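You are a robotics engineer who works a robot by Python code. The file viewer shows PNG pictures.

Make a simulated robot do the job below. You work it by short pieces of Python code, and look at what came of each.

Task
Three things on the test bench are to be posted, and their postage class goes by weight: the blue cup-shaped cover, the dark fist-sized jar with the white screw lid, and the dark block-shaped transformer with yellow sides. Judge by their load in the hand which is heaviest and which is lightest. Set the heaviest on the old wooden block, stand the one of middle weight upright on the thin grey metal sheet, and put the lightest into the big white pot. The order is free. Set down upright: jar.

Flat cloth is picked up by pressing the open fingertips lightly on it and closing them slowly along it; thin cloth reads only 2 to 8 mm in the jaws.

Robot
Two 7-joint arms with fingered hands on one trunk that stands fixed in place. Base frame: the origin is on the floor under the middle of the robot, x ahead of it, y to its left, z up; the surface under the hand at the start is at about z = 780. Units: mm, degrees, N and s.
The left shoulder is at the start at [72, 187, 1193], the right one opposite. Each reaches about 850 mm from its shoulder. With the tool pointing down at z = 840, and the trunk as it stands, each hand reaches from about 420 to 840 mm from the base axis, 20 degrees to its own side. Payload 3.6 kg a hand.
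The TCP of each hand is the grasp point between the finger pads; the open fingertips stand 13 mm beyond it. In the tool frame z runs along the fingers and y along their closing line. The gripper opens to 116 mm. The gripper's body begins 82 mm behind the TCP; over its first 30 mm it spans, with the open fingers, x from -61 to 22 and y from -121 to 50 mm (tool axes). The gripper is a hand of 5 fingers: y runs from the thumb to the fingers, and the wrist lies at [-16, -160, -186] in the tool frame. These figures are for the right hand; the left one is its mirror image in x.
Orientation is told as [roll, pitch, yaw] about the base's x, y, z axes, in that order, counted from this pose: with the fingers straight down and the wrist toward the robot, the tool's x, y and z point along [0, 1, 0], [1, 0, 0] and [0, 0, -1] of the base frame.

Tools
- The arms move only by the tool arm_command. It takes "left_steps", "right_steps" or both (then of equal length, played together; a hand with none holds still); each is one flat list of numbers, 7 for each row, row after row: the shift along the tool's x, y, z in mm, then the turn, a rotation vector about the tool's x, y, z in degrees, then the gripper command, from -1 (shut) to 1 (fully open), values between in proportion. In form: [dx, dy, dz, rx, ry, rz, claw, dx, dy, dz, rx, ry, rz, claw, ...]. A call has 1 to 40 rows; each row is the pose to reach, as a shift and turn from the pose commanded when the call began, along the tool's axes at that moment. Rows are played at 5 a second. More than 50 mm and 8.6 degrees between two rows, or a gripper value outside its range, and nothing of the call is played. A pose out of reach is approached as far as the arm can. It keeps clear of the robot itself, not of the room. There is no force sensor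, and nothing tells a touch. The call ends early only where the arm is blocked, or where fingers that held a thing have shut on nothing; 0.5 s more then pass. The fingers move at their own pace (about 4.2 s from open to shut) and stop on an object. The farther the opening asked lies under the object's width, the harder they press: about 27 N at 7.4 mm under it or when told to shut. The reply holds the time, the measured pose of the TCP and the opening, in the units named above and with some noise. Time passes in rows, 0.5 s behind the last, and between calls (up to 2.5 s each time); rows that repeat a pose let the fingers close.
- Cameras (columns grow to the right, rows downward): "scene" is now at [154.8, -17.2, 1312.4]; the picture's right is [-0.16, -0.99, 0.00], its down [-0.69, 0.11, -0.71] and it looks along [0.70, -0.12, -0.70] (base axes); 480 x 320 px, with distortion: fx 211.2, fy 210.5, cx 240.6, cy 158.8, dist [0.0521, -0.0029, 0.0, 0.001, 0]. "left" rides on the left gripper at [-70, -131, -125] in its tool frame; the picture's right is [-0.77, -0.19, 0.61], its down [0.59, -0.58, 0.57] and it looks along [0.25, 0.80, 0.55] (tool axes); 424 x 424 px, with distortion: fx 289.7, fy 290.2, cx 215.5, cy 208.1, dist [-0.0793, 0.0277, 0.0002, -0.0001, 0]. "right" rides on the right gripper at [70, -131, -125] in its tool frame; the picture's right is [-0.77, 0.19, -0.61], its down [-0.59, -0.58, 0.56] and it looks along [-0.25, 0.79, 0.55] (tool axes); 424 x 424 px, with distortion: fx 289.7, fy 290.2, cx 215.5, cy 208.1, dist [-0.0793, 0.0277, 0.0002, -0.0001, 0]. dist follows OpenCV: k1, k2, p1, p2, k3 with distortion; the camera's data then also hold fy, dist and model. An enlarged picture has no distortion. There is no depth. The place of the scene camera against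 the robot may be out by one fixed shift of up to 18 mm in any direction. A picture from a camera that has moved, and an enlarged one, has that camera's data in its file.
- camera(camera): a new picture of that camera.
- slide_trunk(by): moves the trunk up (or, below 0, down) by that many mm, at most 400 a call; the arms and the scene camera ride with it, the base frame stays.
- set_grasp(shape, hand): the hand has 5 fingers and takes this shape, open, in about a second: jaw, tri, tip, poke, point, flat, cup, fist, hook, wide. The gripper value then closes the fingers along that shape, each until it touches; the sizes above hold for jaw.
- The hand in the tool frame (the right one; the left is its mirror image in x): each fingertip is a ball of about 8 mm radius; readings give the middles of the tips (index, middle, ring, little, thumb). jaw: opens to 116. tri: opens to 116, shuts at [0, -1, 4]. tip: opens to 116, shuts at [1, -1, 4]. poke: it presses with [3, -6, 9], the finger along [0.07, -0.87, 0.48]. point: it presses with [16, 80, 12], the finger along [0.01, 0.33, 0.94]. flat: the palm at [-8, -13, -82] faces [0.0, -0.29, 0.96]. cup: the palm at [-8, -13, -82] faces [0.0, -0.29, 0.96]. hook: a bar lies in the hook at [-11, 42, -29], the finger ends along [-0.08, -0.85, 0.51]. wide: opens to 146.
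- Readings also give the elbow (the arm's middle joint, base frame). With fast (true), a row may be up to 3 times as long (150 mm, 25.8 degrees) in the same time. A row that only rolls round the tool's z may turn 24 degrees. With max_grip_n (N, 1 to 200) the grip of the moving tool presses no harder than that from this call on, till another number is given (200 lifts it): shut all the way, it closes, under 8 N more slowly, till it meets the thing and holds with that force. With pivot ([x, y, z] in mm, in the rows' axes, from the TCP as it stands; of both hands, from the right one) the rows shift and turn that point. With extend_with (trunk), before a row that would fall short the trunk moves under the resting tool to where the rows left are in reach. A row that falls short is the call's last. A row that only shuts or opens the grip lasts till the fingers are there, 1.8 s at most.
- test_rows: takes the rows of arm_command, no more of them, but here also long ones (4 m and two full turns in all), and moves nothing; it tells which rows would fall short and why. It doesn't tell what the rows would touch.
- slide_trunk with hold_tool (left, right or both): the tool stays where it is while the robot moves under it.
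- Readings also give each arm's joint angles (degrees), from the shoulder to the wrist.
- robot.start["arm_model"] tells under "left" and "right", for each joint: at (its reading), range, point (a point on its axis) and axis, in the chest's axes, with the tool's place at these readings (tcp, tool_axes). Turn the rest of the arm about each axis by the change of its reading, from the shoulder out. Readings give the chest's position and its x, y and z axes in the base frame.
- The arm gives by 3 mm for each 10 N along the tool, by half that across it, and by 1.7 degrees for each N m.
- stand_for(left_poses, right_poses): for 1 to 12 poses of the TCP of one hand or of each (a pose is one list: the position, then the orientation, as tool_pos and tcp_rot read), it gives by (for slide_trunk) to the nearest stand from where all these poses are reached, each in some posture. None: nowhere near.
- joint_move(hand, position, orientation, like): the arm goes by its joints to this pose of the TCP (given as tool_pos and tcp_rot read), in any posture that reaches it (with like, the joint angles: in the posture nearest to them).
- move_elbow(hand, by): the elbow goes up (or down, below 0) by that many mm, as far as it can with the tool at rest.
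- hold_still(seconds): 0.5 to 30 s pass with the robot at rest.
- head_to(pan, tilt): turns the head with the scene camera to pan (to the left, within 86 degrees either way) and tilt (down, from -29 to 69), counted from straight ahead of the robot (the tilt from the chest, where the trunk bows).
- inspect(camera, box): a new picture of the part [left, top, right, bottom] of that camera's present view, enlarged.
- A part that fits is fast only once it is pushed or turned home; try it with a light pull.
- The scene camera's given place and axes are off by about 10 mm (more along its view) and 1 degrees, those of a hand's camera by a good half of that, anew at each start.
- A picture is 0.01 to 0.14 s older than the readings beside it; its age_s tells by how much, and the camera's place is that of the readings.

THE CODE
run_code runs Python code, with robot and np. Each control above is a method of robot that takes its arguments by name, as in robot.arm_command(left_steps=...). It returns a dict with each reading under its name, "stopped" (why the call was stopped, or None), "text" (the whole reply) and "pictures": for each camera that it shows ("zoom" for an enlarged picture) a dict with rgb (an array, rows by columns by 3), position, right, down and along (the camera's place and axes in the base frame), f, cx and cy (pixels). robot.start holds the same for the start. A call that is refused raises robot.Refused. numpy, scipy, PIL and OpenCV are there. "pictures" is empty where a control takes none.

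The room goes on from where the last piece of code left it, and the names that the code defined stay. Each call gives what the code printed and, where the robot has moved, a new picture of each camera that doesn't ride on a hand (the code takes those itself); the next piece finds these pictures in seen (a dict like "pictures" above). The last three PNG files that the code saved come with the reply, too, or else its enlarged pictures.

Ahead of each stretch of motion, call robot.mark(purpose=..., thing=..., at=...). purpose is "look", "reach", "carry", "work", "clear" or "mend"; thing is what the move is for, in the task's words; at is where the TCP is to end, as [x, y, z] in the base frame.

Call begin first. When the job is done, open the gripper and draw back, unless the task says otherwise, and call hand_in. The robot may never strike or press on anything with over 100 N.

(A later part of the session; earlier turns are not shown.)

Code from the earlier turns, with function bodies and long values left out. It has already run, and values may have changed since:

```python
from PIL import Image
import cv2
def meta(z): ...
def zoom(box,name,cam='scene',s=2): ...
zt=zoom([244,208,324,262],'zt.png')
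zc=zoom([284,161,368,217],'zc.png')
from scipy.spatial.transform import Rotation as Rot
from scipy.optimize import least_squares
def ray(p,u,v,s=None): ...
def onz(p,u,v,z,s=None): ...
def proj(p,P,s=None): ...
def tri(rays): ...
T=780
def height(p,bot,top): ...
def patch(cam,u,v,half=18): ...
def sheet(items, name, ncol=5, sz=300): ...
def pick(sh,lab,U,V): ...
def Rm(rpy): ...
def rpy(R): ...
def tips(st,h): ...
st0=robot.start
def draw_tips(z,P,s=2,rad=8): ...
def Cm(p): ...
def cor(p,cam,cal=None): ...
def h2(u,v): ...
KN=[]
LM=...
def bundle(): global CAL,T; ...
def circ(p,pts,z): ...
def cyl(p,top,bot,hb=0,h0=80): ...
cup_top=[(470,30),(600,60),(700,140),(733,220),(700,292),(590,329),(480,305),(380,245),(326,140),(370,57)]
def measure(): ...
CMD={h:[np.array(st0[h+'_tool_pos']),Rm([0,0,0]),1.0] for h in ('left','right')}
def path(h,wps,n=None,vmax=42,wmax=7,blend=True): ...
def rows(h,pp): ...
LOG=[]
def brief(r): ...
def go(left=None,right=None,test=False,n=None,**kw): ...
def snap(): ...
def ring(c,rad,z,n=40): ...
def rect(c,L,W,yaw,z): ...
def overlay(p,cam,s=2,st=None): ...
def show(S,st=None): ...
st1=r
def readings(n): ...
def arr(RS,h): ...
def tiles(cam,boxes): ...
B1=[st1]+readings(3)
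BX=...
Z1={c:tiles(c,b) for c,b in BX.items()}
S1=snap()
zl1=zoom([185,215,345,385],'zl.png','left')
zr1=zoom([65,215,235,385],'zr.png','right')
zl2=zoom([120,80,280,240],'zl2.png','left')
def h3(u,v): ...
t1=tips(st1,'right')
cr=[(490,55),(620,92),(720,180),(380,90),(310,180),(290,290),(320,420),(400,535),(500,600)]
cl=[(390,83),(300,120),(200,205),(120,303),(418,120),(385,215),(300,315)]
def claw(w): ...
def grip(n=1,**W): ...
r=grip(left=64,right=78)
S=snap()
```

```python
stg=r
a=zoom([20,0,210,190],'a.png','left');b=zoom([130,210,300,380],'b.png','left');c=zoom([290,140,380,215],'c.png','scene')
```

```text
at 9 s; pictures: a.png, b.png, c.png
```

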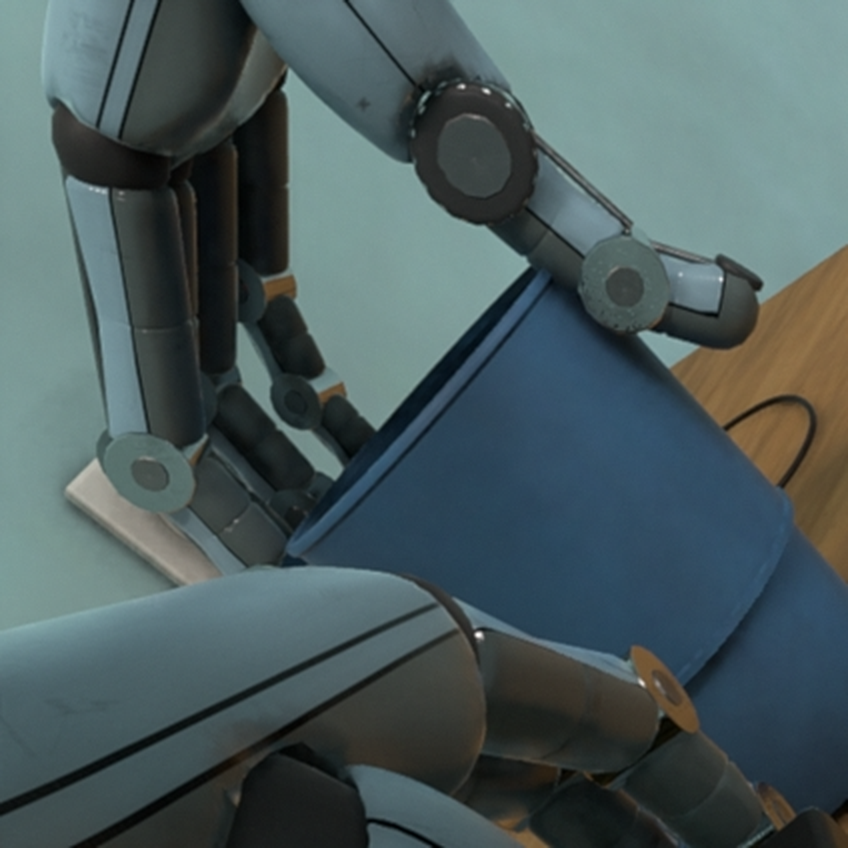

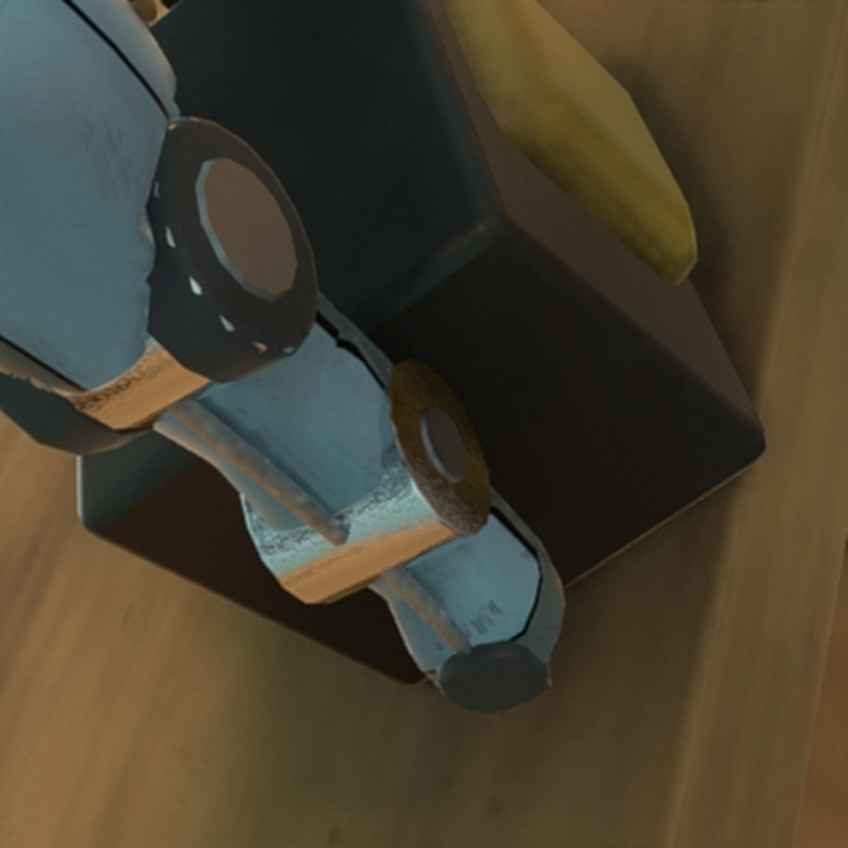

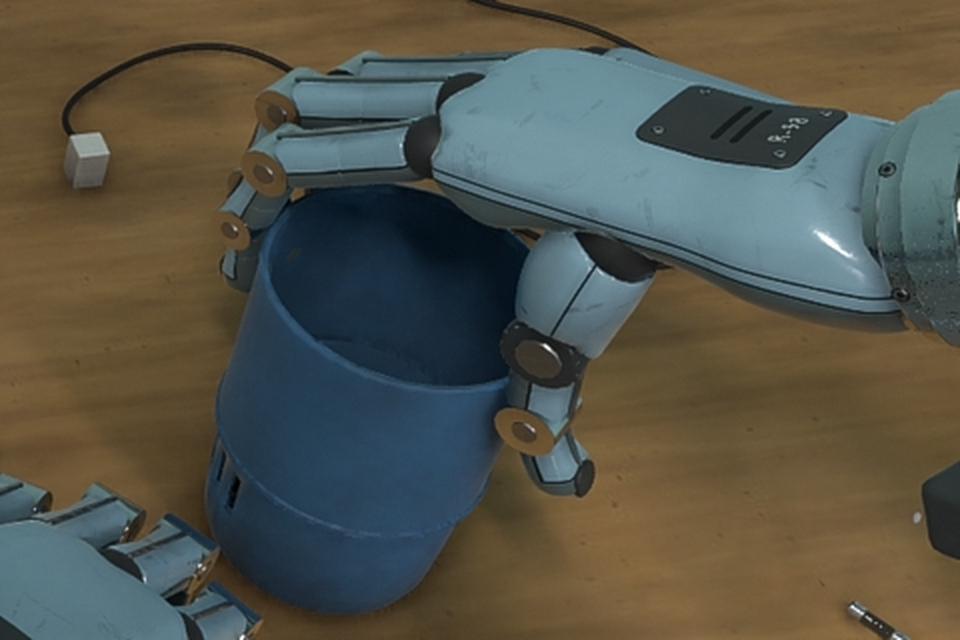

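```python
robot.mark(purpose='carry',thing='transformer (left) and blue cover (right): lift to judge their load',at=[367.2,-192.5,880])
r=go(left=[((366.2,-188.2,834),(0,0,-52.2),CMD['left'][2])],right=[((464.8,-327.5,902),(0,0,30),CMD['right'][2])],n=4)
print(r['left_fingertips'],r['right_fingertips'])
S=snap();show(S,r)
```

```text
t 10.4 stopped None chest [30.9, -0.7, 1177.4]
left [366.9, -187.7, 834.8] [0.0, 0.2, -52.0] w 88.6 q [65.5, 23.3, -82.9, 118.1, 17.1, -65.1, 65.0] el [343.1, 229.1, 1036.2] | cmd [ 366.2 -188.2  834. ] [  0.    0.  -52.2]
right [466.4, -326.4, 902.3] [0.0, 0.0, 30.0] w 94.6 q [0.4, 53.3, 17.1, 114.4, 74.0, -66.6, -19.4] el [61.2, -447.3, 992.8] | cmd [ 464.8 -327.5  902. ] [ 0.  0. 30.]
[[-8.3, 46.7, 5.2], [9.7, 46.1, 5.2], [27.9, 47.6, 0.1], [44.6, 43.0, -16.9], [0.1, -49.4, 6.8]] [[9.4, 56.8, 4.6], [-10.2, 58.7, 4.9], [-28.1, 54.4, -1.2], [-43.2, 48.4, -16.0], [-0.1, -53.6, 4.1]]
at 10 s; pictures: scene, s.png, h.png
```

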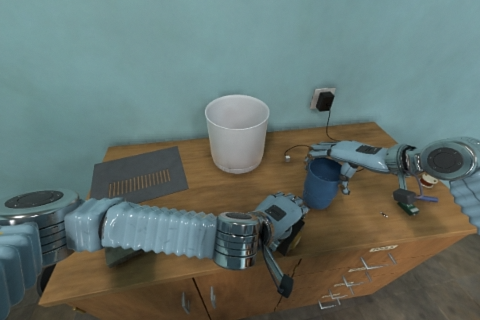

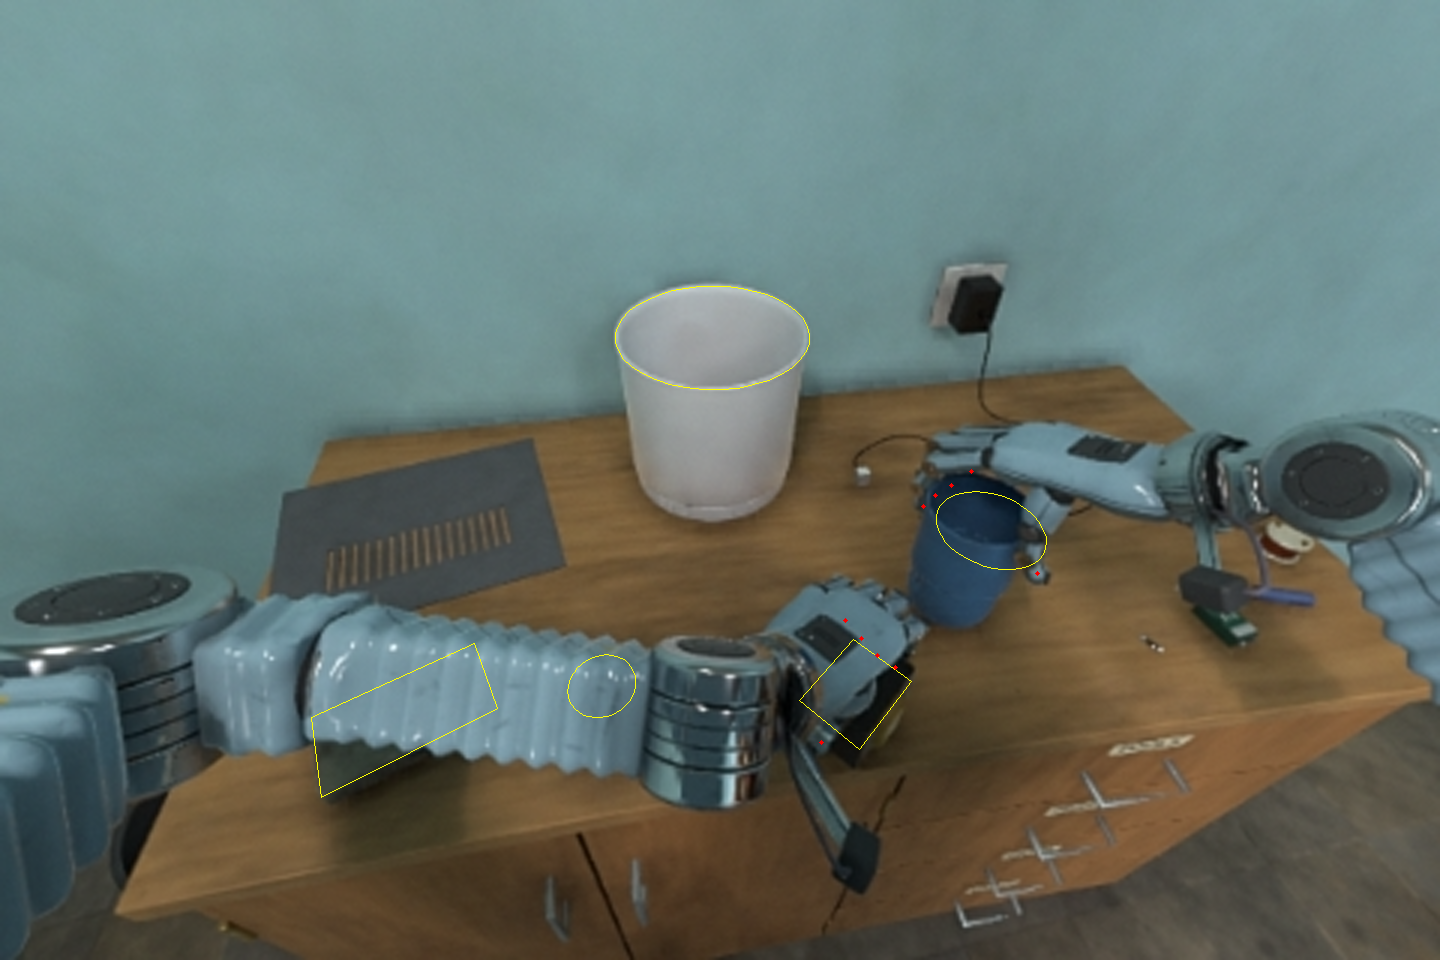

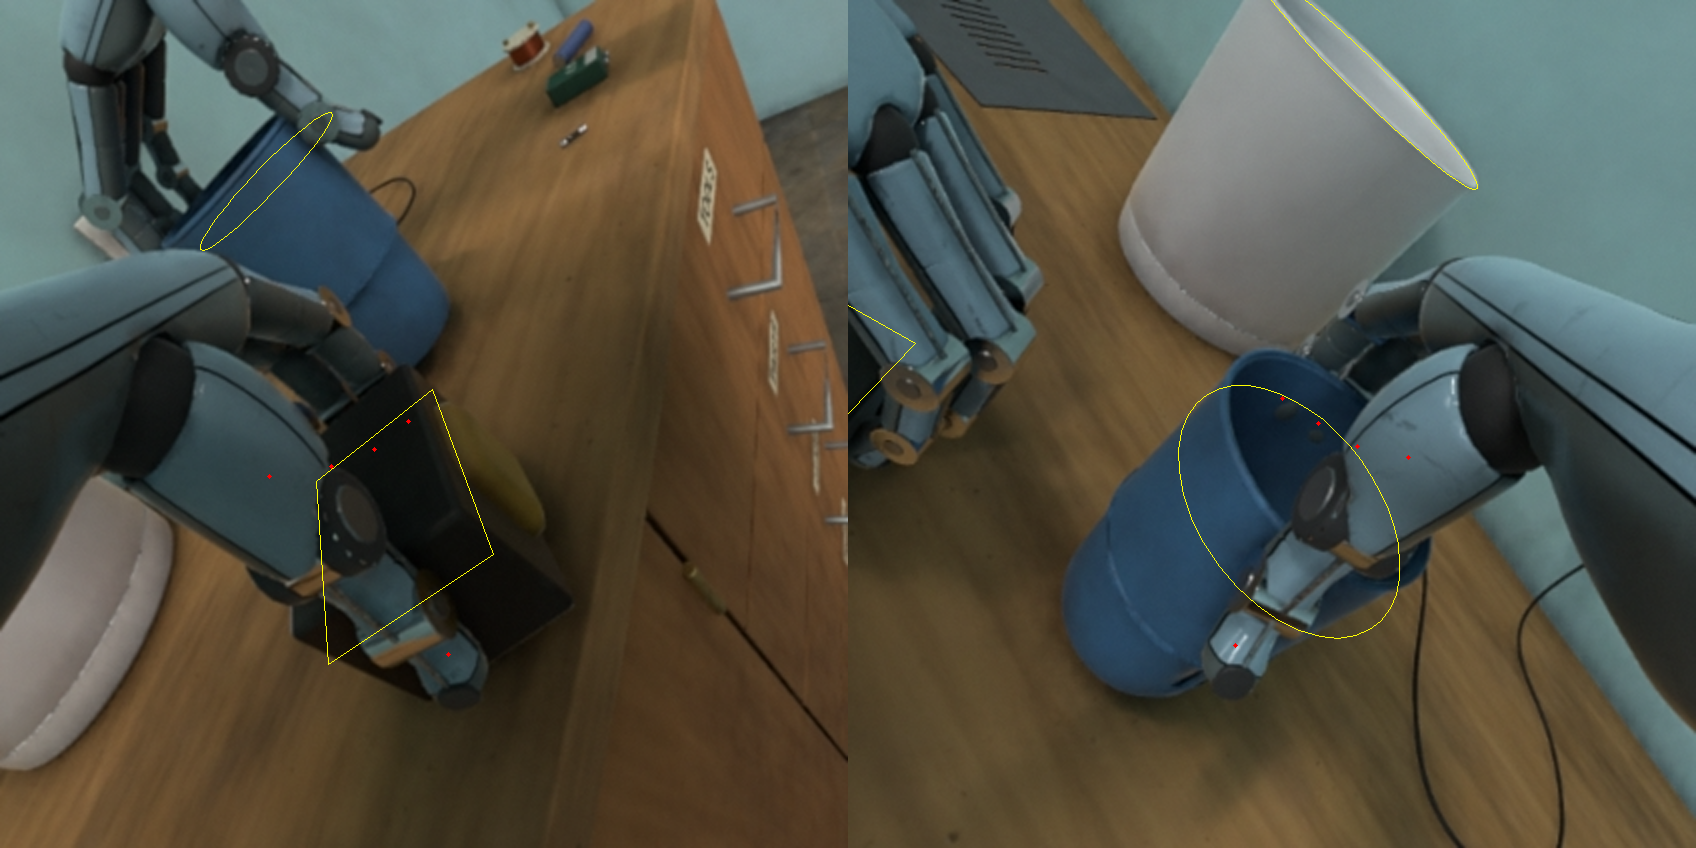

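```python
r=go(left=[((367.2,-192.5,880),(0,0,-52),CMD['left'][2])],right=[((467,-333.5,950),(0,0,30),CMD['right'][2])],n=6)
W1=[r,robot.hold_still(seconds=1.0)]
for h in ('left','right'): print(arr(W1,h));print('diff',arr(W1,h)[-1]-arr(B1,h)[-1],np.array(W1[-1][h+'_elbow'])-B1[-1][h+'_elbow'])
print(W1[-1]['text'])
Z2={c:tiles(c,b) for c,b in BX.items()};S2=snap();show(S2,r)
for c in S2: print(c,S2[c]['position']-S1[c]['position'],np.degrees(Rot.from_matrix(Cm(S2[c])@Cm(S1[c]).T).as_rotvec()))
```

```text
t 12.8 stopped None chest [31.0, -0.6, 1177.3]
left [367.4, -192.5, 881.2] [0.0, 0.2, -52.0] w 89.0 q [70.3, 23.5, -78.9, 121.6, 23.5, -69.4, 64.9] el [355.1, 227.0, 1066.4] | cmd [ 367.2 -192.5  880. ] [  0.   0. -52.]
right [466.1, -332.9, 948.8] [0.0, 0.0, 30.0] w 94.6 q [2.9, 57.8, 20.8, 115.5, 78.2, -70.7, -15.7] el [74.1, -463.7, 1014.3] | cmd [ 467.  -333.5  950. ] [ 0.  0. 30.]
[[ 367.4 -192.5  881.2    0.     0.2  -52.    70.3   23.5  -78.9  121.6   23.5  -69.4   64.9]
 [ 366.9 -192.6  881.4    0.     0.2  -52.    70.4   23.4  -78.8  121.6   23.6  -69.6   65. ]]
diff [-0.8  0.1  1.1 -0.1 -0.1 -0.1  0.3  0.1 -0.1  0.3  0.  -0.2  0.4] [-0.4 -0.9  1.4]
[[ 466.1 -332.9  948.8    0.     0.    30.     2.9   57.8   20.8  115.5   78.2  -70.7  -15.7]
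 [ 466.1 -333.   948.6    0.     0.    30.     2.9   57.8   20.8  115.5   78.2  -70.7  -15.8]]
diff [-1.5  0.3 -2.   0.2  0.1  0.  -0.4  0.2  0.1  0.3  0.1  0.3  0. ] [-2.1 -5.2  0.1]
clock: 13.8
left_tool_pos: [366.9, -192.6, 881.4]
left_tcp_rot: [0.0, 0.2, -52.0]
left_gripper_width: 89.0
left_shape: jaw
left_fingertips: [[-7.5, 47.9, 4.8], [10.3, 48.2, 4.4], [29.2, 47.9, 0.0], [44.6, 43.0, -16.9], [1.2, -51.4, 6.0]]
left_joint angles: [70.4, 23.4, -78.8, 121.6, 23.6, -69.6, 65.0]
left_elbow: [352.5, 222.7, 1063.9]
right_tool_pos: [466.1, -333.0, 948.6]
right_tcp_rot: [0.0, 0.0, 30.0]
right_gripper_width: 94.6
right_shape: jaw
right_fingertips: [[9.4, 56.8, 4.6], [-8.9, 58.7, 3.2], [-26.5, 55.5, -0.5], [-43.2, 48.4, -16.0], [-0.2, -54.4, 3.2]]
right_joint angles: [2.9, 57.8, 20.8, 115.5, 78.2, -70.7, -15.8]
right_elbow: [74.1, -463.7, 1014.3]
trunk travel left (down, up): [-370.0, 392.0]
chest position: [31.0, -0.7, 1177.3]
chest axes: [[0.9949, 0.0001, -0.1009], [0.0, 1.0, 0.0006], [0.1009, -0.0006, 0.9949]]
head pan, tilt: [-9.3, 44.4]
scene [ 0.9 -0.4 -0.9] [0.02 0.03 0.  ]
left [-2.2 -0.7  0. ] [ 0.   -0.08 -0.06]
right [-2.7 -0.5 -2.3] [ 0.07  0.   -0.1 ]
at 14 s; pictures: scene, s.png, h.png
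```

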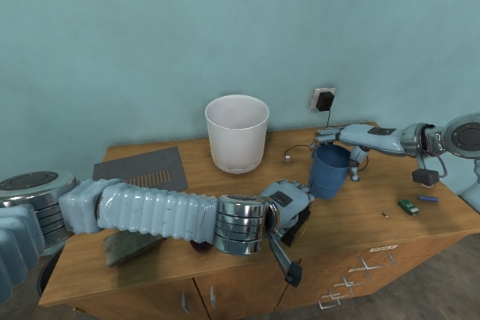

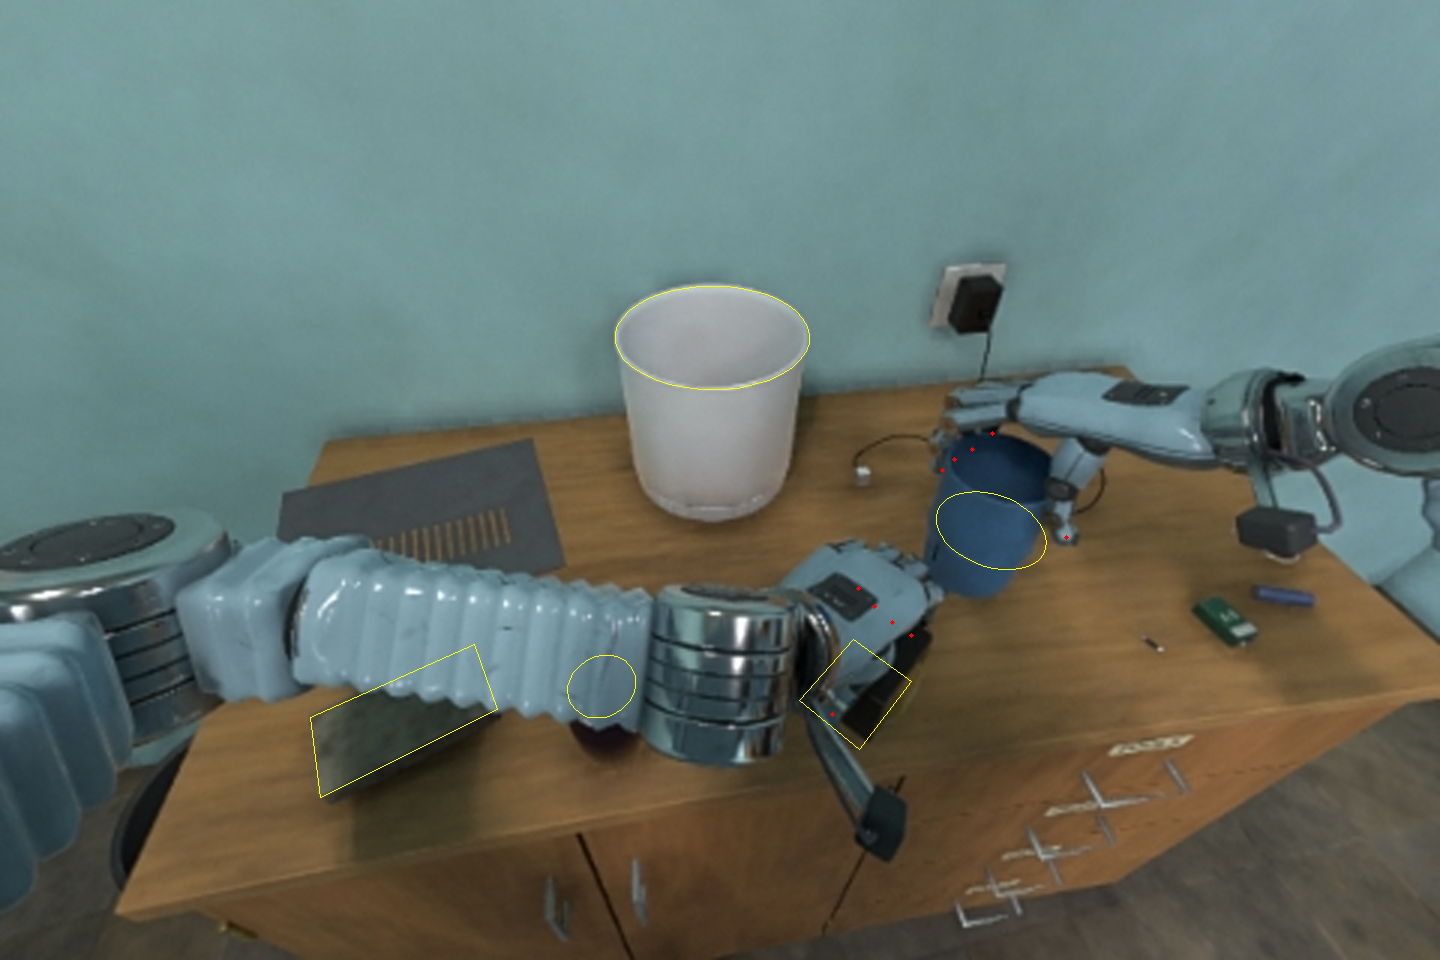

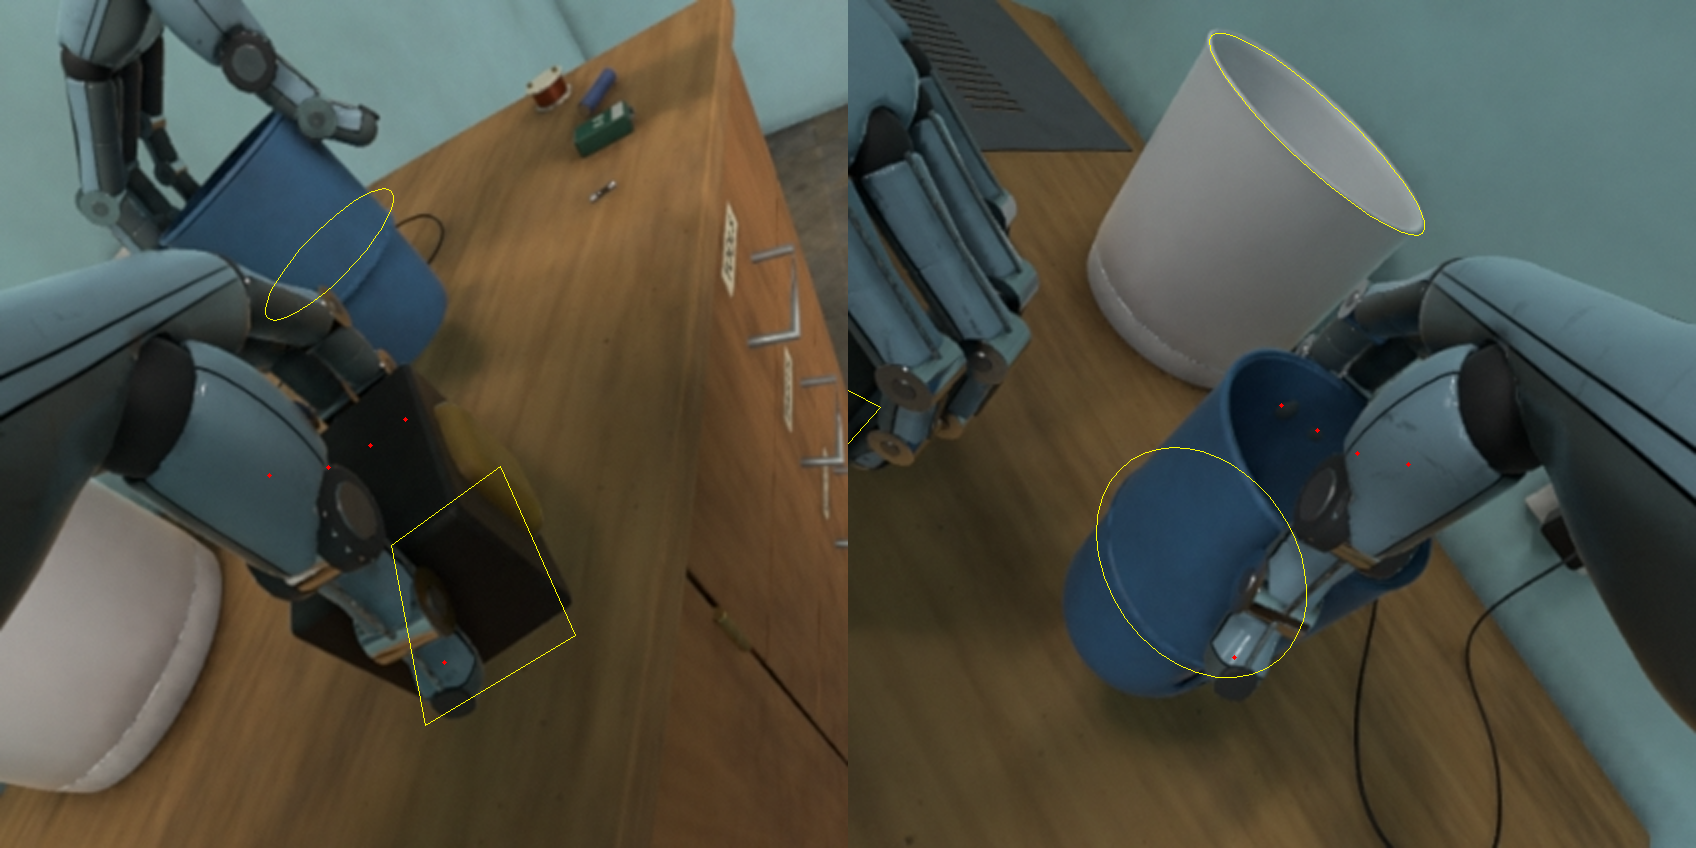

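```python
def prep(z):
    g=np.log(cv2.cvtColor(z['rgb'],cv2.COLOR_RGB2GRAY).astype(np.float32)+12)
    return cv2.GaussianBlur(g,(0,0),1.2)-cv2.GaussianBlur(g,(0,0),6)
def flow(z1,z2,n=120,q=0.01,win=25):
    a,b=prep(z1),prep(z2);k=400
    A=np.clip(128+k*a,0,255).astype(np.uint8);B=np.clip(128+k*b,0,255).astype(np.uint8)
    m=np.zeros_like(A);m[16:-16,16:-16]=1
    p=cv2.goodFeaturesToTrack(A,n,q,12,mask=m,blockSize=9)
    cr=(3,60,1e-4)
    p2,s,e=cv2.calcOpticalFlowPyrLK(A,B,p,None,winSize=(win,win),maxLevel=2,criteria=cr)
    out=[]
    for u,v,ok in zip(p[:,0],p2[:,0],s[:,0]):
        if not ok or np.linalg.norm(u-v)>25: continue
        x=cv2.getRectSubPix(a,(win,win),tuple(map(float,u))).ravel();y=cv2.getRectSubPix(b,(win,win),tuple(map(float,v))).ravel()
        c=np.corrcoef(x,y)[0,1]
        if c>0.93: out.append([*u,*v,c])
    return np.array(out).reshape(-1,5)
def drawflow(Za,Zb,name,k=10,ncol=3):
    ims=[]
    for z1,z2 in zip(Za,Zb):
        F=flow(z1,z2);im=z2['rgb'].copy()
        for f in F: cv2.line(im,(int(f[0]),int(f[1])),(int(f[0]+k*(f[2]-f[0])),int(f[1]+k*(f[3]-f[1]))),(255,255,0),1);cv2.circle(im,(int(f[0]),int(f[1])),2,(255,0,0),-1)
        ims.append(im);print(name,len(F),np.median(F[:,2:4]-F[:,:2],0) if len(F) else None,z1['f'],z2['f'],z1['cx']-z2['cx'],z1['cy']-z2['cy'])
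    while len(ims)%ncol: ims.append(np.zeros_like(ims[0]))
    Image.fromarray(np.vstack([np.hstack(ims[i:i+ncol]) for i in range(0,len(ims),ncol)])).save(name)
for c in Z1: drawflow(Z1[c],Z2[c],'f_'+c+'.png')
```

```text
f_scene.png 35 [1.23 3.31] 1129.6 1129.6 0.0 0.0
f_scene.png 113 [2.51 4.16] 1149.4 1149.4 0.0 0.0
f_scene.png 65 [0.14 2.12] 1129.6 1129.6 0.0 0.0
f_scene.png 67 [0.66 0.49] 1147.9 1147.9 0.0 0.0
f_scene.png 43 [-0.14 -0.87] 1129.6 1129.6 0.0 0.0
f_left.png 54 [0.43 2.91] 1036.6 1036.6 0.0 0.0
f_left.png 50 [0.57 2.15] 1037.4 1037.4 0.0 0.0
f_left.png 24 [0.55 1.84] 1026.0 1026.0 0.0 0.0
f_left.png 103 [1.45 1.58] 1020.1 1020.1 0.0 0.0
f_right.png 53 [ 3.36 -2.04] 1022.3 1022.3 0.0 0.0
f_right.png 33 [ 4.35 -3.05] 1048.1 1048.1 0.0 0.0
f_right.png 54 [ 5.38 -1.21] 1094.5 1094.5 0.0 0.0
f_right.png 106 [ 4.18 -2.41] 1032.1 1032.1 0.0 0.0
f_right.png 5 [ 7.4  -5.02] 1020.1 1020.1 0.0 0.0
at 14 s; pictures: f_scene.png, f_left.png, f_right.png
```

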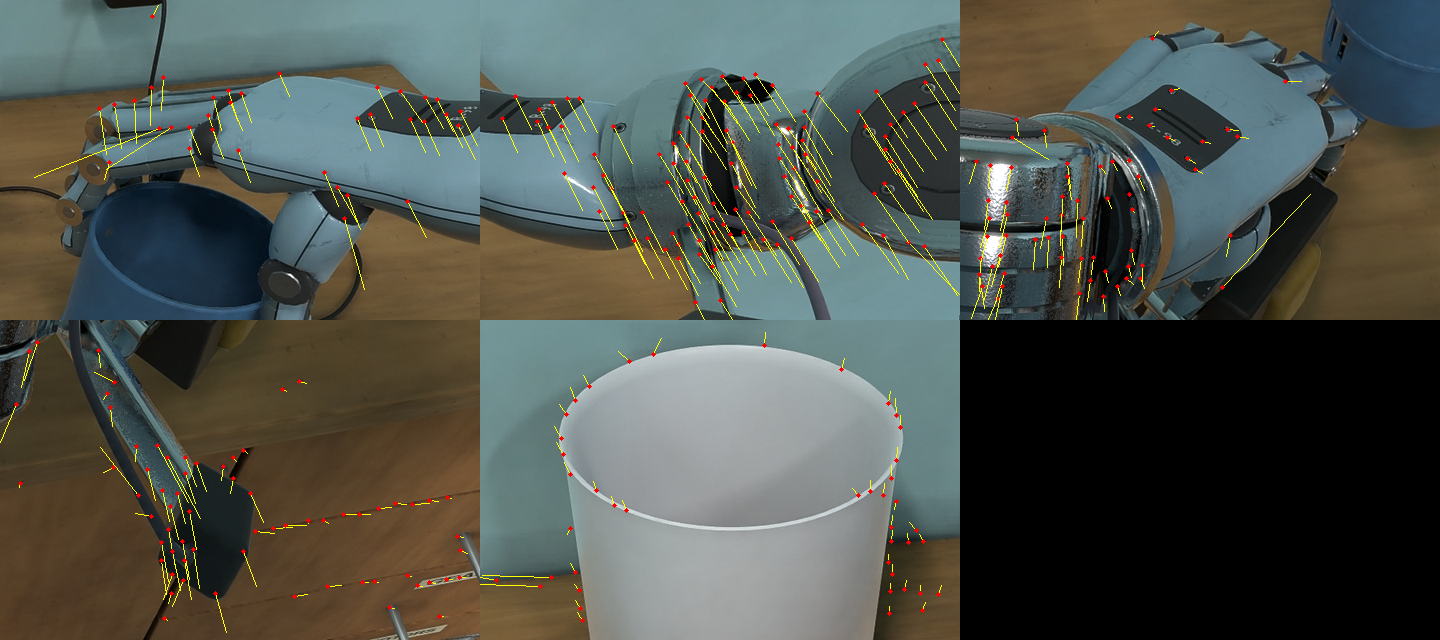

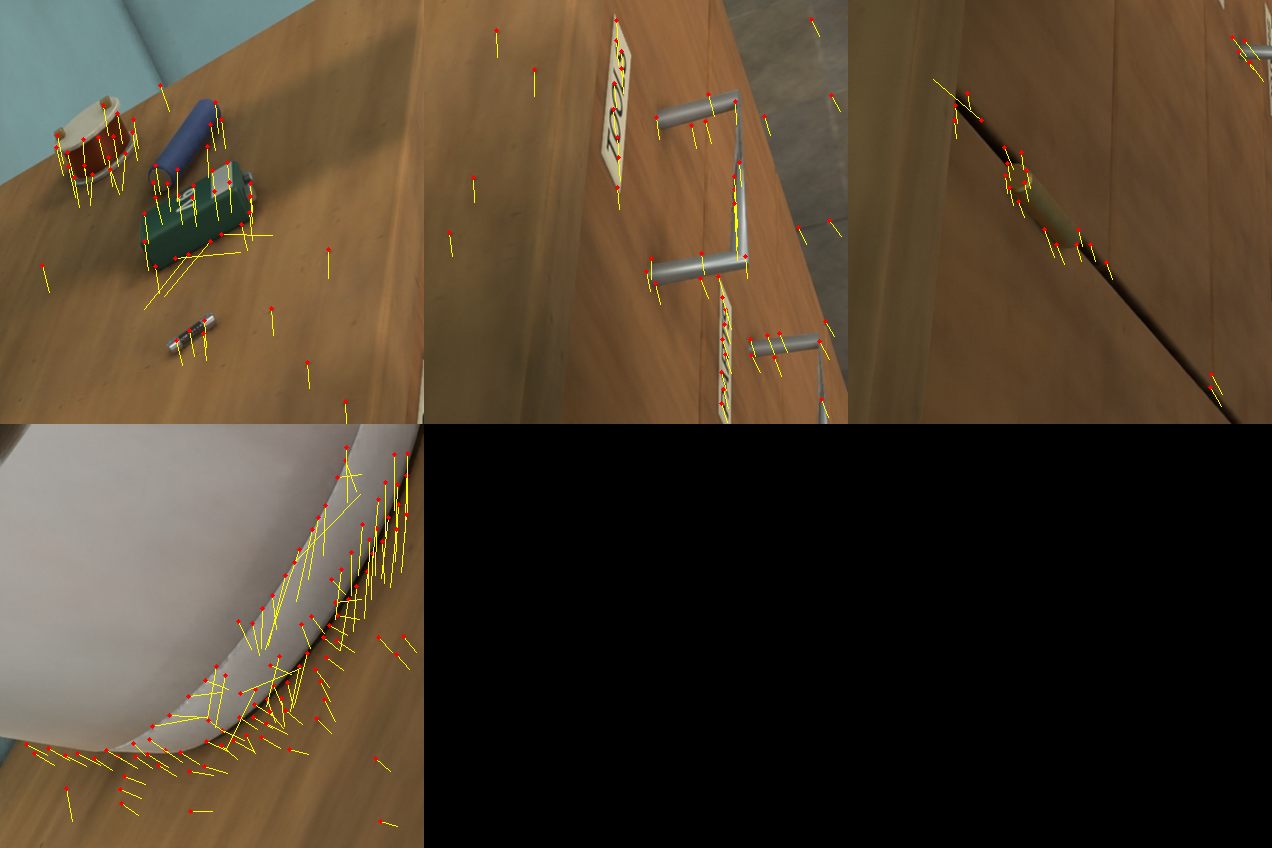

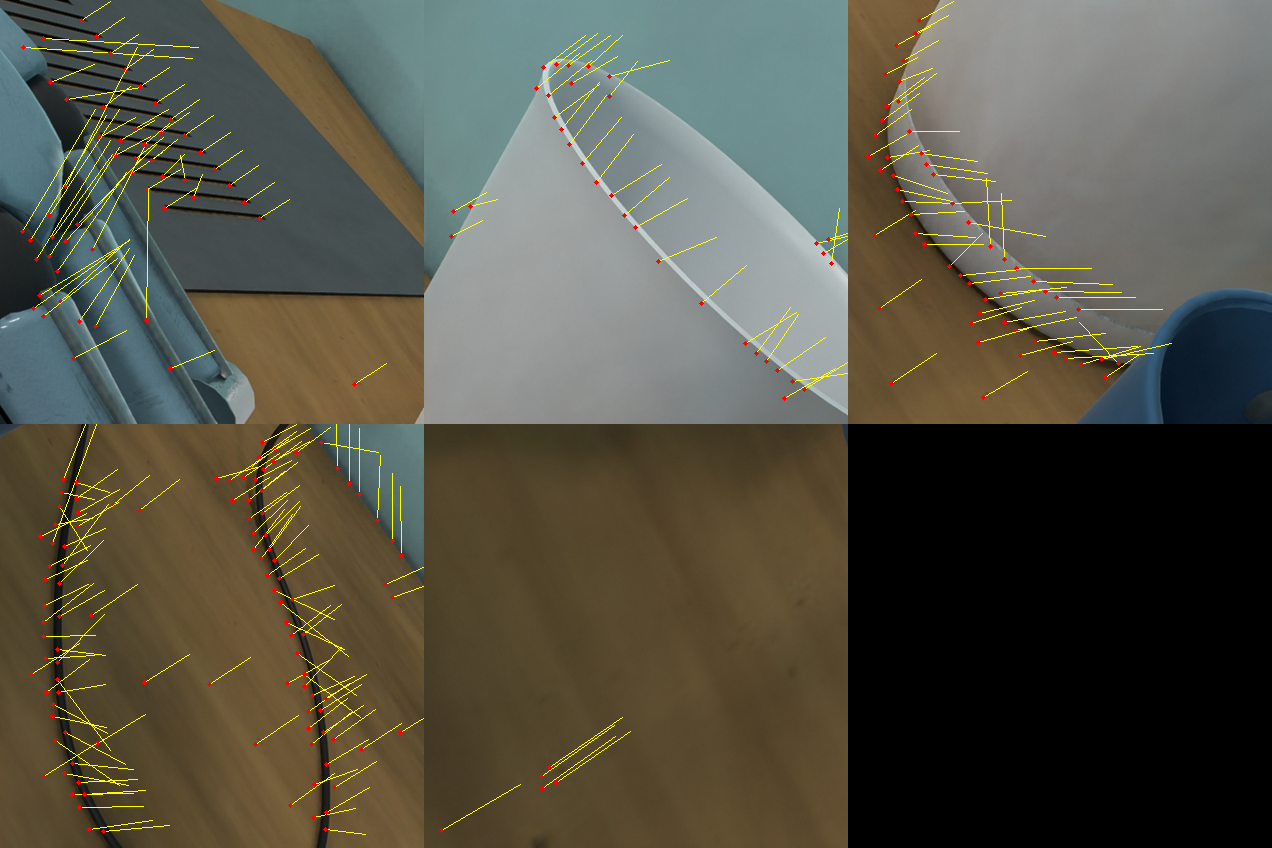

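```python
def cast(o,d):
    ts=[]
    if d[2]<0:
        t=(T-o[2])/d[2];X=o+t*d
        if 326<X[0]<845 and -765<X[1]<372: ts.append(t)
        ts.append(-o[2]/d[2])
    if d[0]>0:
        ts.append((855-o[0])/d[0]);t=(345-o[0])/d[0];X=o+t*d
        if t>0 and X[2]<T and -750<X[1]<360: ts.append(t)
    c=o[:2]-[718.5,-119];a=d[:2]@d[:2];b=c@d[:2];D=b*b-a*(c@c-103**2)
    if D>0:
        for t in ((-b-np.sqrt(D))/a,(-b+np.sqrt(D))/a):
            if t>0 and T<o[2]+t*d[2]<984: ts.append(t)
    ts=[t for t in ts if t>0]
    return o+d*min(ts+[2500])
def motion(Za,Zb,cam,tcp,excl=None,verbose=True):
    D=[]
    for i,(z1,z2) in enumerate(zip(Za,Zb)):
        F=flow(z1,z2,200,0.004);g=prep(z1);gx=cv2.Sobel(g,-1,1,0);gy=cv2.Sobel(g,-1,0,1);q=cor(z1,cam)
        for f in F:
            if excl and excl(i,f[0],f[1]): continue
            x,y=int(f[0]),int(f[1]);G=np.c_[gx[y-12:y+13,x-12:x+13].ravel(),gy[y-12:y+13,x-12:x+13].ravel()];w,V=np.linalg.eigh(G.T@G)
            ra=w[0]/w[1];Wt=np.diag([np.sqrt(ra) if ra>0.15 else 0,1])@V.T
            X=cast(*ray(q,f[0],f[1],1));D.append(((X-q['position']),Cm(q),q['f'],f[2:4]-f[:2],Wt))
    X=np.array([d[0] for d in D]);C=D[0][1];f=np.array([d[2] for d in D]);fl=np.array([d[3] for d in D]);Wt=np.array([d[4] for d in D]);a=np.array(tcp)-cor(Za[0],cam)['position']
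    def pj(Y): c=Y@C;return f[:,None]*c[:,:2]/c[:,2:]
    def res(x):
        Y=(X-a-x[:3])@Rot.from_rotvec(np.radians(x[3:])).as_matrix()+a
        return np.einsum('nij,nj->ni',Wt,pj(Y)-pj(X)-fl).ravel()
    s=least_squares(res,np.zeros(6),loss='soft_l1',f_scale=.2);s=least_squares(res,s.x,loss='cauchy',f_scale=.2)
    if verbose: print(cam,len(D),'TCP shift',s.x[:3],'turn',s.x[3:].round(3).tolist(),'res p70',np.percentile(np.abs(s.fun[s.fun!=0]),70).round(2),'sd',(0.2*np.sqrt(np.diag(np.linalg.inv(s.jac.T@s.jac)))).round(3).tolist())
    return s.x
mL=motion(Z1['left'],Z2['left'],'left',CMD['left'][0])
mR=motion(Z1['right'],Z2['right'],'right',CMD['right'][0],lambda i,x,y:i==0 and x<20+0.62*y)
mS=motion(Z1['scene'][3:],Z2['scene'][3:],'scene',[31,-1,1176],lambda i,x,y:i==0 and x<270)
```

```text
left 373 TCP shift [-0.32 -0.07  0.67] turn [-0.069, -0.079, -0.024] res p70 0.11 sd [0.017, 0.016, 0.015, 0.002, 0.003, 0.002]
right 449 TCP shift [-0.97  0.05 -1.5 ] turn [0.012, 0.044, 0.001] res p70 0.11 sd [0.016, 0.026, 0.022, 0.002, 0.005, 0.003]
scene 129 TCP shift [ 0.82 -0.19 -0.89] turn [0.012, 0.026, -0.007] res p70 0.05 sd [0.085, 0.164, 0.086, 0.009, 0.006, 0.012]
at 14 s; pictures: none, as the robot has not moved
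```

```python
AM=st0['arm_model']
def fk(h,q):
    m=AM[h];p=np.array(m['tcp'],float);R=np.array(m['tool_axes']).T
    for i in range(6,-1,-1):
        a=np.array(m['axis'][i]);Ri=Rot.from_rotvec(a/np.linalg.norm(a)*np.radians(q[i]-m['at'][i])).as_matrix();c=np.array(m['point'][i]);p=c+Ri@(p-c);R=Ri@R
    C=np.array(st0['chest axes']).T
    return np.array(st0['chest position'])+C@p,rpy(C@R)
r=robot.hold_still(seconds=2.0);brief(r);W1.append(r)
Z3={c:tiles(c,b) for c,b in BX.items()};S3=snap()
exR=lambda i,x,y:i==0 and x<20+0.62*y
exS=lambda i,x,y:i==0 and x<270
def allm(Za,Zb):
    return motion(Za['left'],Zb['left'],'left',CMD['left'][0]),motion(Za['right'],Zb['right'],'right',CMD['right'][0],exR),motion(Za['scene'][3:],Zb['scene'][3:],'scene',[31,-1,1176],exS)
allm(Z1,Z3)
for h in ('left','right'):
    for r in [st0,B1[0],B1[-1]]+LOG[1:]+W1[1:]:
        p,e=fk(h,r[h+'_joint angles']);print(h,r['clock'],np.array(r[h+'_tool_pos'])-p,np.array(r[h+'_tcp_rot'])-e)
print([s['scene']['position'] for s in (S1,S,S2,S3)])
```

```text
t 15.8 stopped None chest [31.0, -0.7, 1177.3]
left [366.9, -192.6, 881.3] [0.0, 0.2, -52.0] w 89.0 q [70.4, 23.4, -78.8, 121.6, 23.6, -69.6, 65.0] el [352.5, 222.7, 1063.9] | cmd [ 367.2 -192.5  880. ] [  0.   0. -52.]
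right [466.1, -333.0, 948.6] [0.0, 0.0, 30.0] w 94.6 q [2.9, 57.8, 20.8, 115.5, 78.2, -70.7, -15.7] el [74.1, -463.7, 1014.3] | cmd [ 467.  -333.5  950. ] [ 0.  0. 30.]
left 375 TCP shift [-0.3  -0.04  0.63] turn [-0.065, -0.078, -0.019] res p70 0.11 sd [0.017, 0.017, 0.015, 0.002, 0.003, 0.002]
right 449 TCP shift [-0.96  0.03 -1.5 ] turn [0.011, 0.04, -0.001] res p70 0.12 sd [0.017, 0.021, 0.022, 0.002, 0.005, 0.003]
scene 130 TCP shift [ 0.82 -0.24 -0.86] turn [0.013, 0.029, -0.004] res p70 0.05 sd [0.076, 0.145, 0.08, 0.008, 0.006, 0.01]
left 0.0 [-0.94  1.11  0.32] [0.1  0.02 0.13]
left 4.7 [0.41 0.72 1.49] [ 0.23 -0.03  0.14]
left 6.2 [0.08 0.9  0.95] [0.15 0.03 0.17]
left 7.7 [-0.04  0.94 -1.03] [0.1  0.05 0.14]
left 9.4 [-0.28  0.81 -0.9 ] [0.16 0.08 0.03]
left 10.4 [0.39 0.79 0.02] [-0.    0.01  0.05]
left 12.8 [0.24 0.23 1.29] [-0.    0.02  0.1 ]
left 13.8 [-0.34  0.54  0.57] [ 0.02  0.01 -0.02]
left 15.8 [-0.34  0.54  0.47] [ 0.02  0.01 -0.02]
right 0.0 [-0.61  1.45  1.01] [-0.11  0.07  0.09]
right 4.7 [-0.23  0.94  0.46] [-0.17  0.1   0.03]
right 6.2 [-0.    0.9   0.63] [-0.19  0.    0.01]
right 7.7 [0.09 0.36 0.45] [-0.14 -0.    0.01]
right 9.4 [-0.58  0.92  0.7 ] [-0.04 -0.15 -0.09]
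right 10.4 [1.35 2.51 0.59] [0.09 0.03 0.06]
right 12.8 [-0.29  1.13 -1.3 ] [0.1  0.14 0.01]
right 13.8 [-0.3   1.09 -1.48] [ 0.18  0.14 -0.05]
right 15.8 [-0.29  1.03 -1.5 ] [0.1  0.14 0.01]
[array([ 154.6,  -17.5, 1312.9]), array([ 155.3,  -17.8, 1312.1]), array([ 155.5,  -17.9, 1312. ]), array([ 155.5,  -17.9, 1312. ])]
at 16 s; pictures: scene, 123_zoom.png, 124_zoom.png, 125_zoom.png
```

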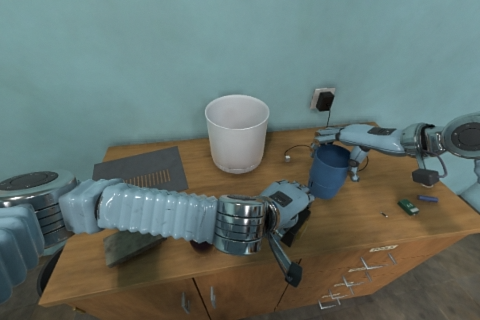

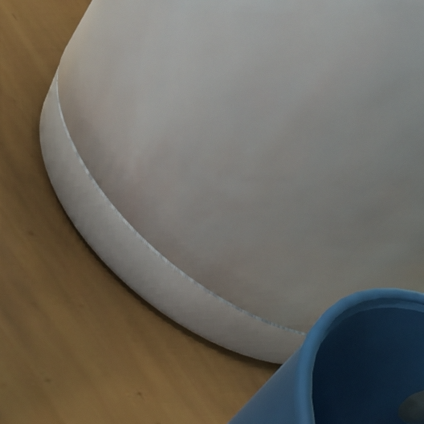

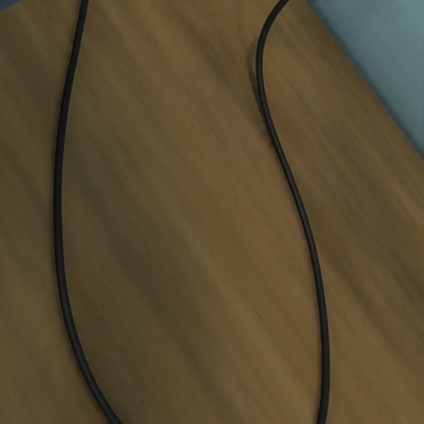

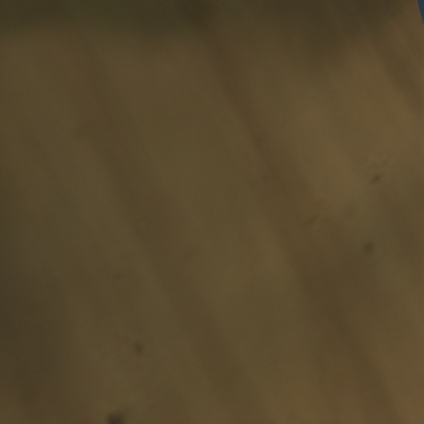

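```python
import glob
fs=sorted(f for f in glob.glob('*.png') if 'zoom' not in f and f[0].isdigit());print(fs)
for f in fs:
    im=Image.open(f);print(f,im.size,str(im.info)[:230])
```

```text
[]
at 16 s; pictures: none, as the robot has not moved
```

```python
keep={h:list(v) for h,v in CMD.items()}
CMD={h:[np.array(st0[h+'_tool_pos']),Rm([0,0,0]),1.0] for h in ('left','right')}
P0={'left':path('left',[((385,-150,990),(0,0,-46),1),((367.2,-192.5,880),(0,0,-52),1)],18),'right':path('right',[((472,-325,1040),(0,0,26),1),((467,-333.5,950),(0,0,30),1)],18)}
CMD=keep
def play(PP,**kw):
    r=robot.arm_command(**{h+'_steps':rows(h,pp) for h,pp in PP.items()},**kw)
    for h,pp in PP.items(): CMD[h]=list(pp[-1])
    LOG.append(r);brief(r);return r
PP={h:[(P0[h][i][0],P0[h][i][1],CMD[h][2]) for i in (-2,-3,-3,-2,-1)] for h in P0}
print({h:[p[0] for p in pp] for h,pp in PP.items()})
robot.mark(purpose='work',thing='heft the transformer and the blue cover to judge their load',at=[367.2,-192.5,880])
r=play(PP);r=robot.hold_still(seconds=1.0);brief(r)
Z4={c:tiles(c,b) for c,b in BX.items()};S4=snap();print(S4['scene']['position'])
allm(Z1,Z4);show(S4,r)
```

```text
{'left': [array([ 368.64, -189.49,  890.42]), array([ 371.58, -183.07,  911.19]), array([ 371.58, -183.07,  911.19]), array([ 368.64, -189.49,  890.42]), array([ 367.2, -192.5,  880. ])], 'right': [array([ 467.04, -333.34,  956.72]), array([ 467.34, -332.74,  970.11]), array([ 467.34, -332.74,  970.11]), array([ 467.04, -333.34,  956.72]), array([ 467. , -333.5,  950. ])]}
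t 17.3 stopped None chest [31.1, -0.8, 1177.2]
left [366.4, -192.7, 881.7] [0.0, 0.1, -51.8] w 89.1 q [70.7, 23.3, -79.1, 121.8, 23.3, -70.0, 65.6] el [358.9, 219.7, 1064.7] | cmd [ 367.2 -192.5  880. ] [  0.   0. -52.]
right [466.3, -333.0, 949.1] [0.1, 0.1, 30.0] w 94.6 q [3.0, 57.9, 20.8, 115.4, 78.3, -70.8, -15.6] el [75.1, -461.9, 1015.9] | cmd [ 467.  -333.5  950. ] [ 0.  0. 30.]
t 18.3 stopped None chest [31.0, -0.7, 1177.3]
left [367.5, -192.6, 882.4] [0.0, 0.1, -51.7] w 89.1 q [70.7, 23.3, -79.1, 121.8, 23.3, -70.0, 65.6] el [358.9, 219.7, 1064.7] | cmd [ 367.2 -192.5  880. ] [  0.   0. -52.]
right [466.1, -332.4, 949.2] [0.0, 0.1, 30.0] w 94.6 q [3.0, 57.9, 20.7, 115.5, 78.3, -70.8, -15.5] el [75.1, -461.9, 1015.9] | cmd [ 467.  -333.5  950. ] [ 0.  0. 30.]
[ 155.5  -17.9 1312. ]
left 363 TCP shift [-1.03 -0.08  1.28] turn [-0.029, -0.208, 0.262] res p70 0.19 sd [0.022, 0.019, 0.017, 0.003, 0.004, 0.002]
right 458 TCP shift [-0.99  0.57 -0.89] turn [0.038, 0.155, 0.014] res p70 0.1 sd [0.019, 0.02, 0.022, 0.002, 0.005, 0.003]
scene 128 TCP shift [ 0.8  -0.26 -0.91] turn [0.013, 0.027, -0.001] res p70 0.06 sd [0.079, 0.147, 0.081, 0.009, 0.006, 0.01]
at 18 s; pictures: scene, s.png, h.png
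```

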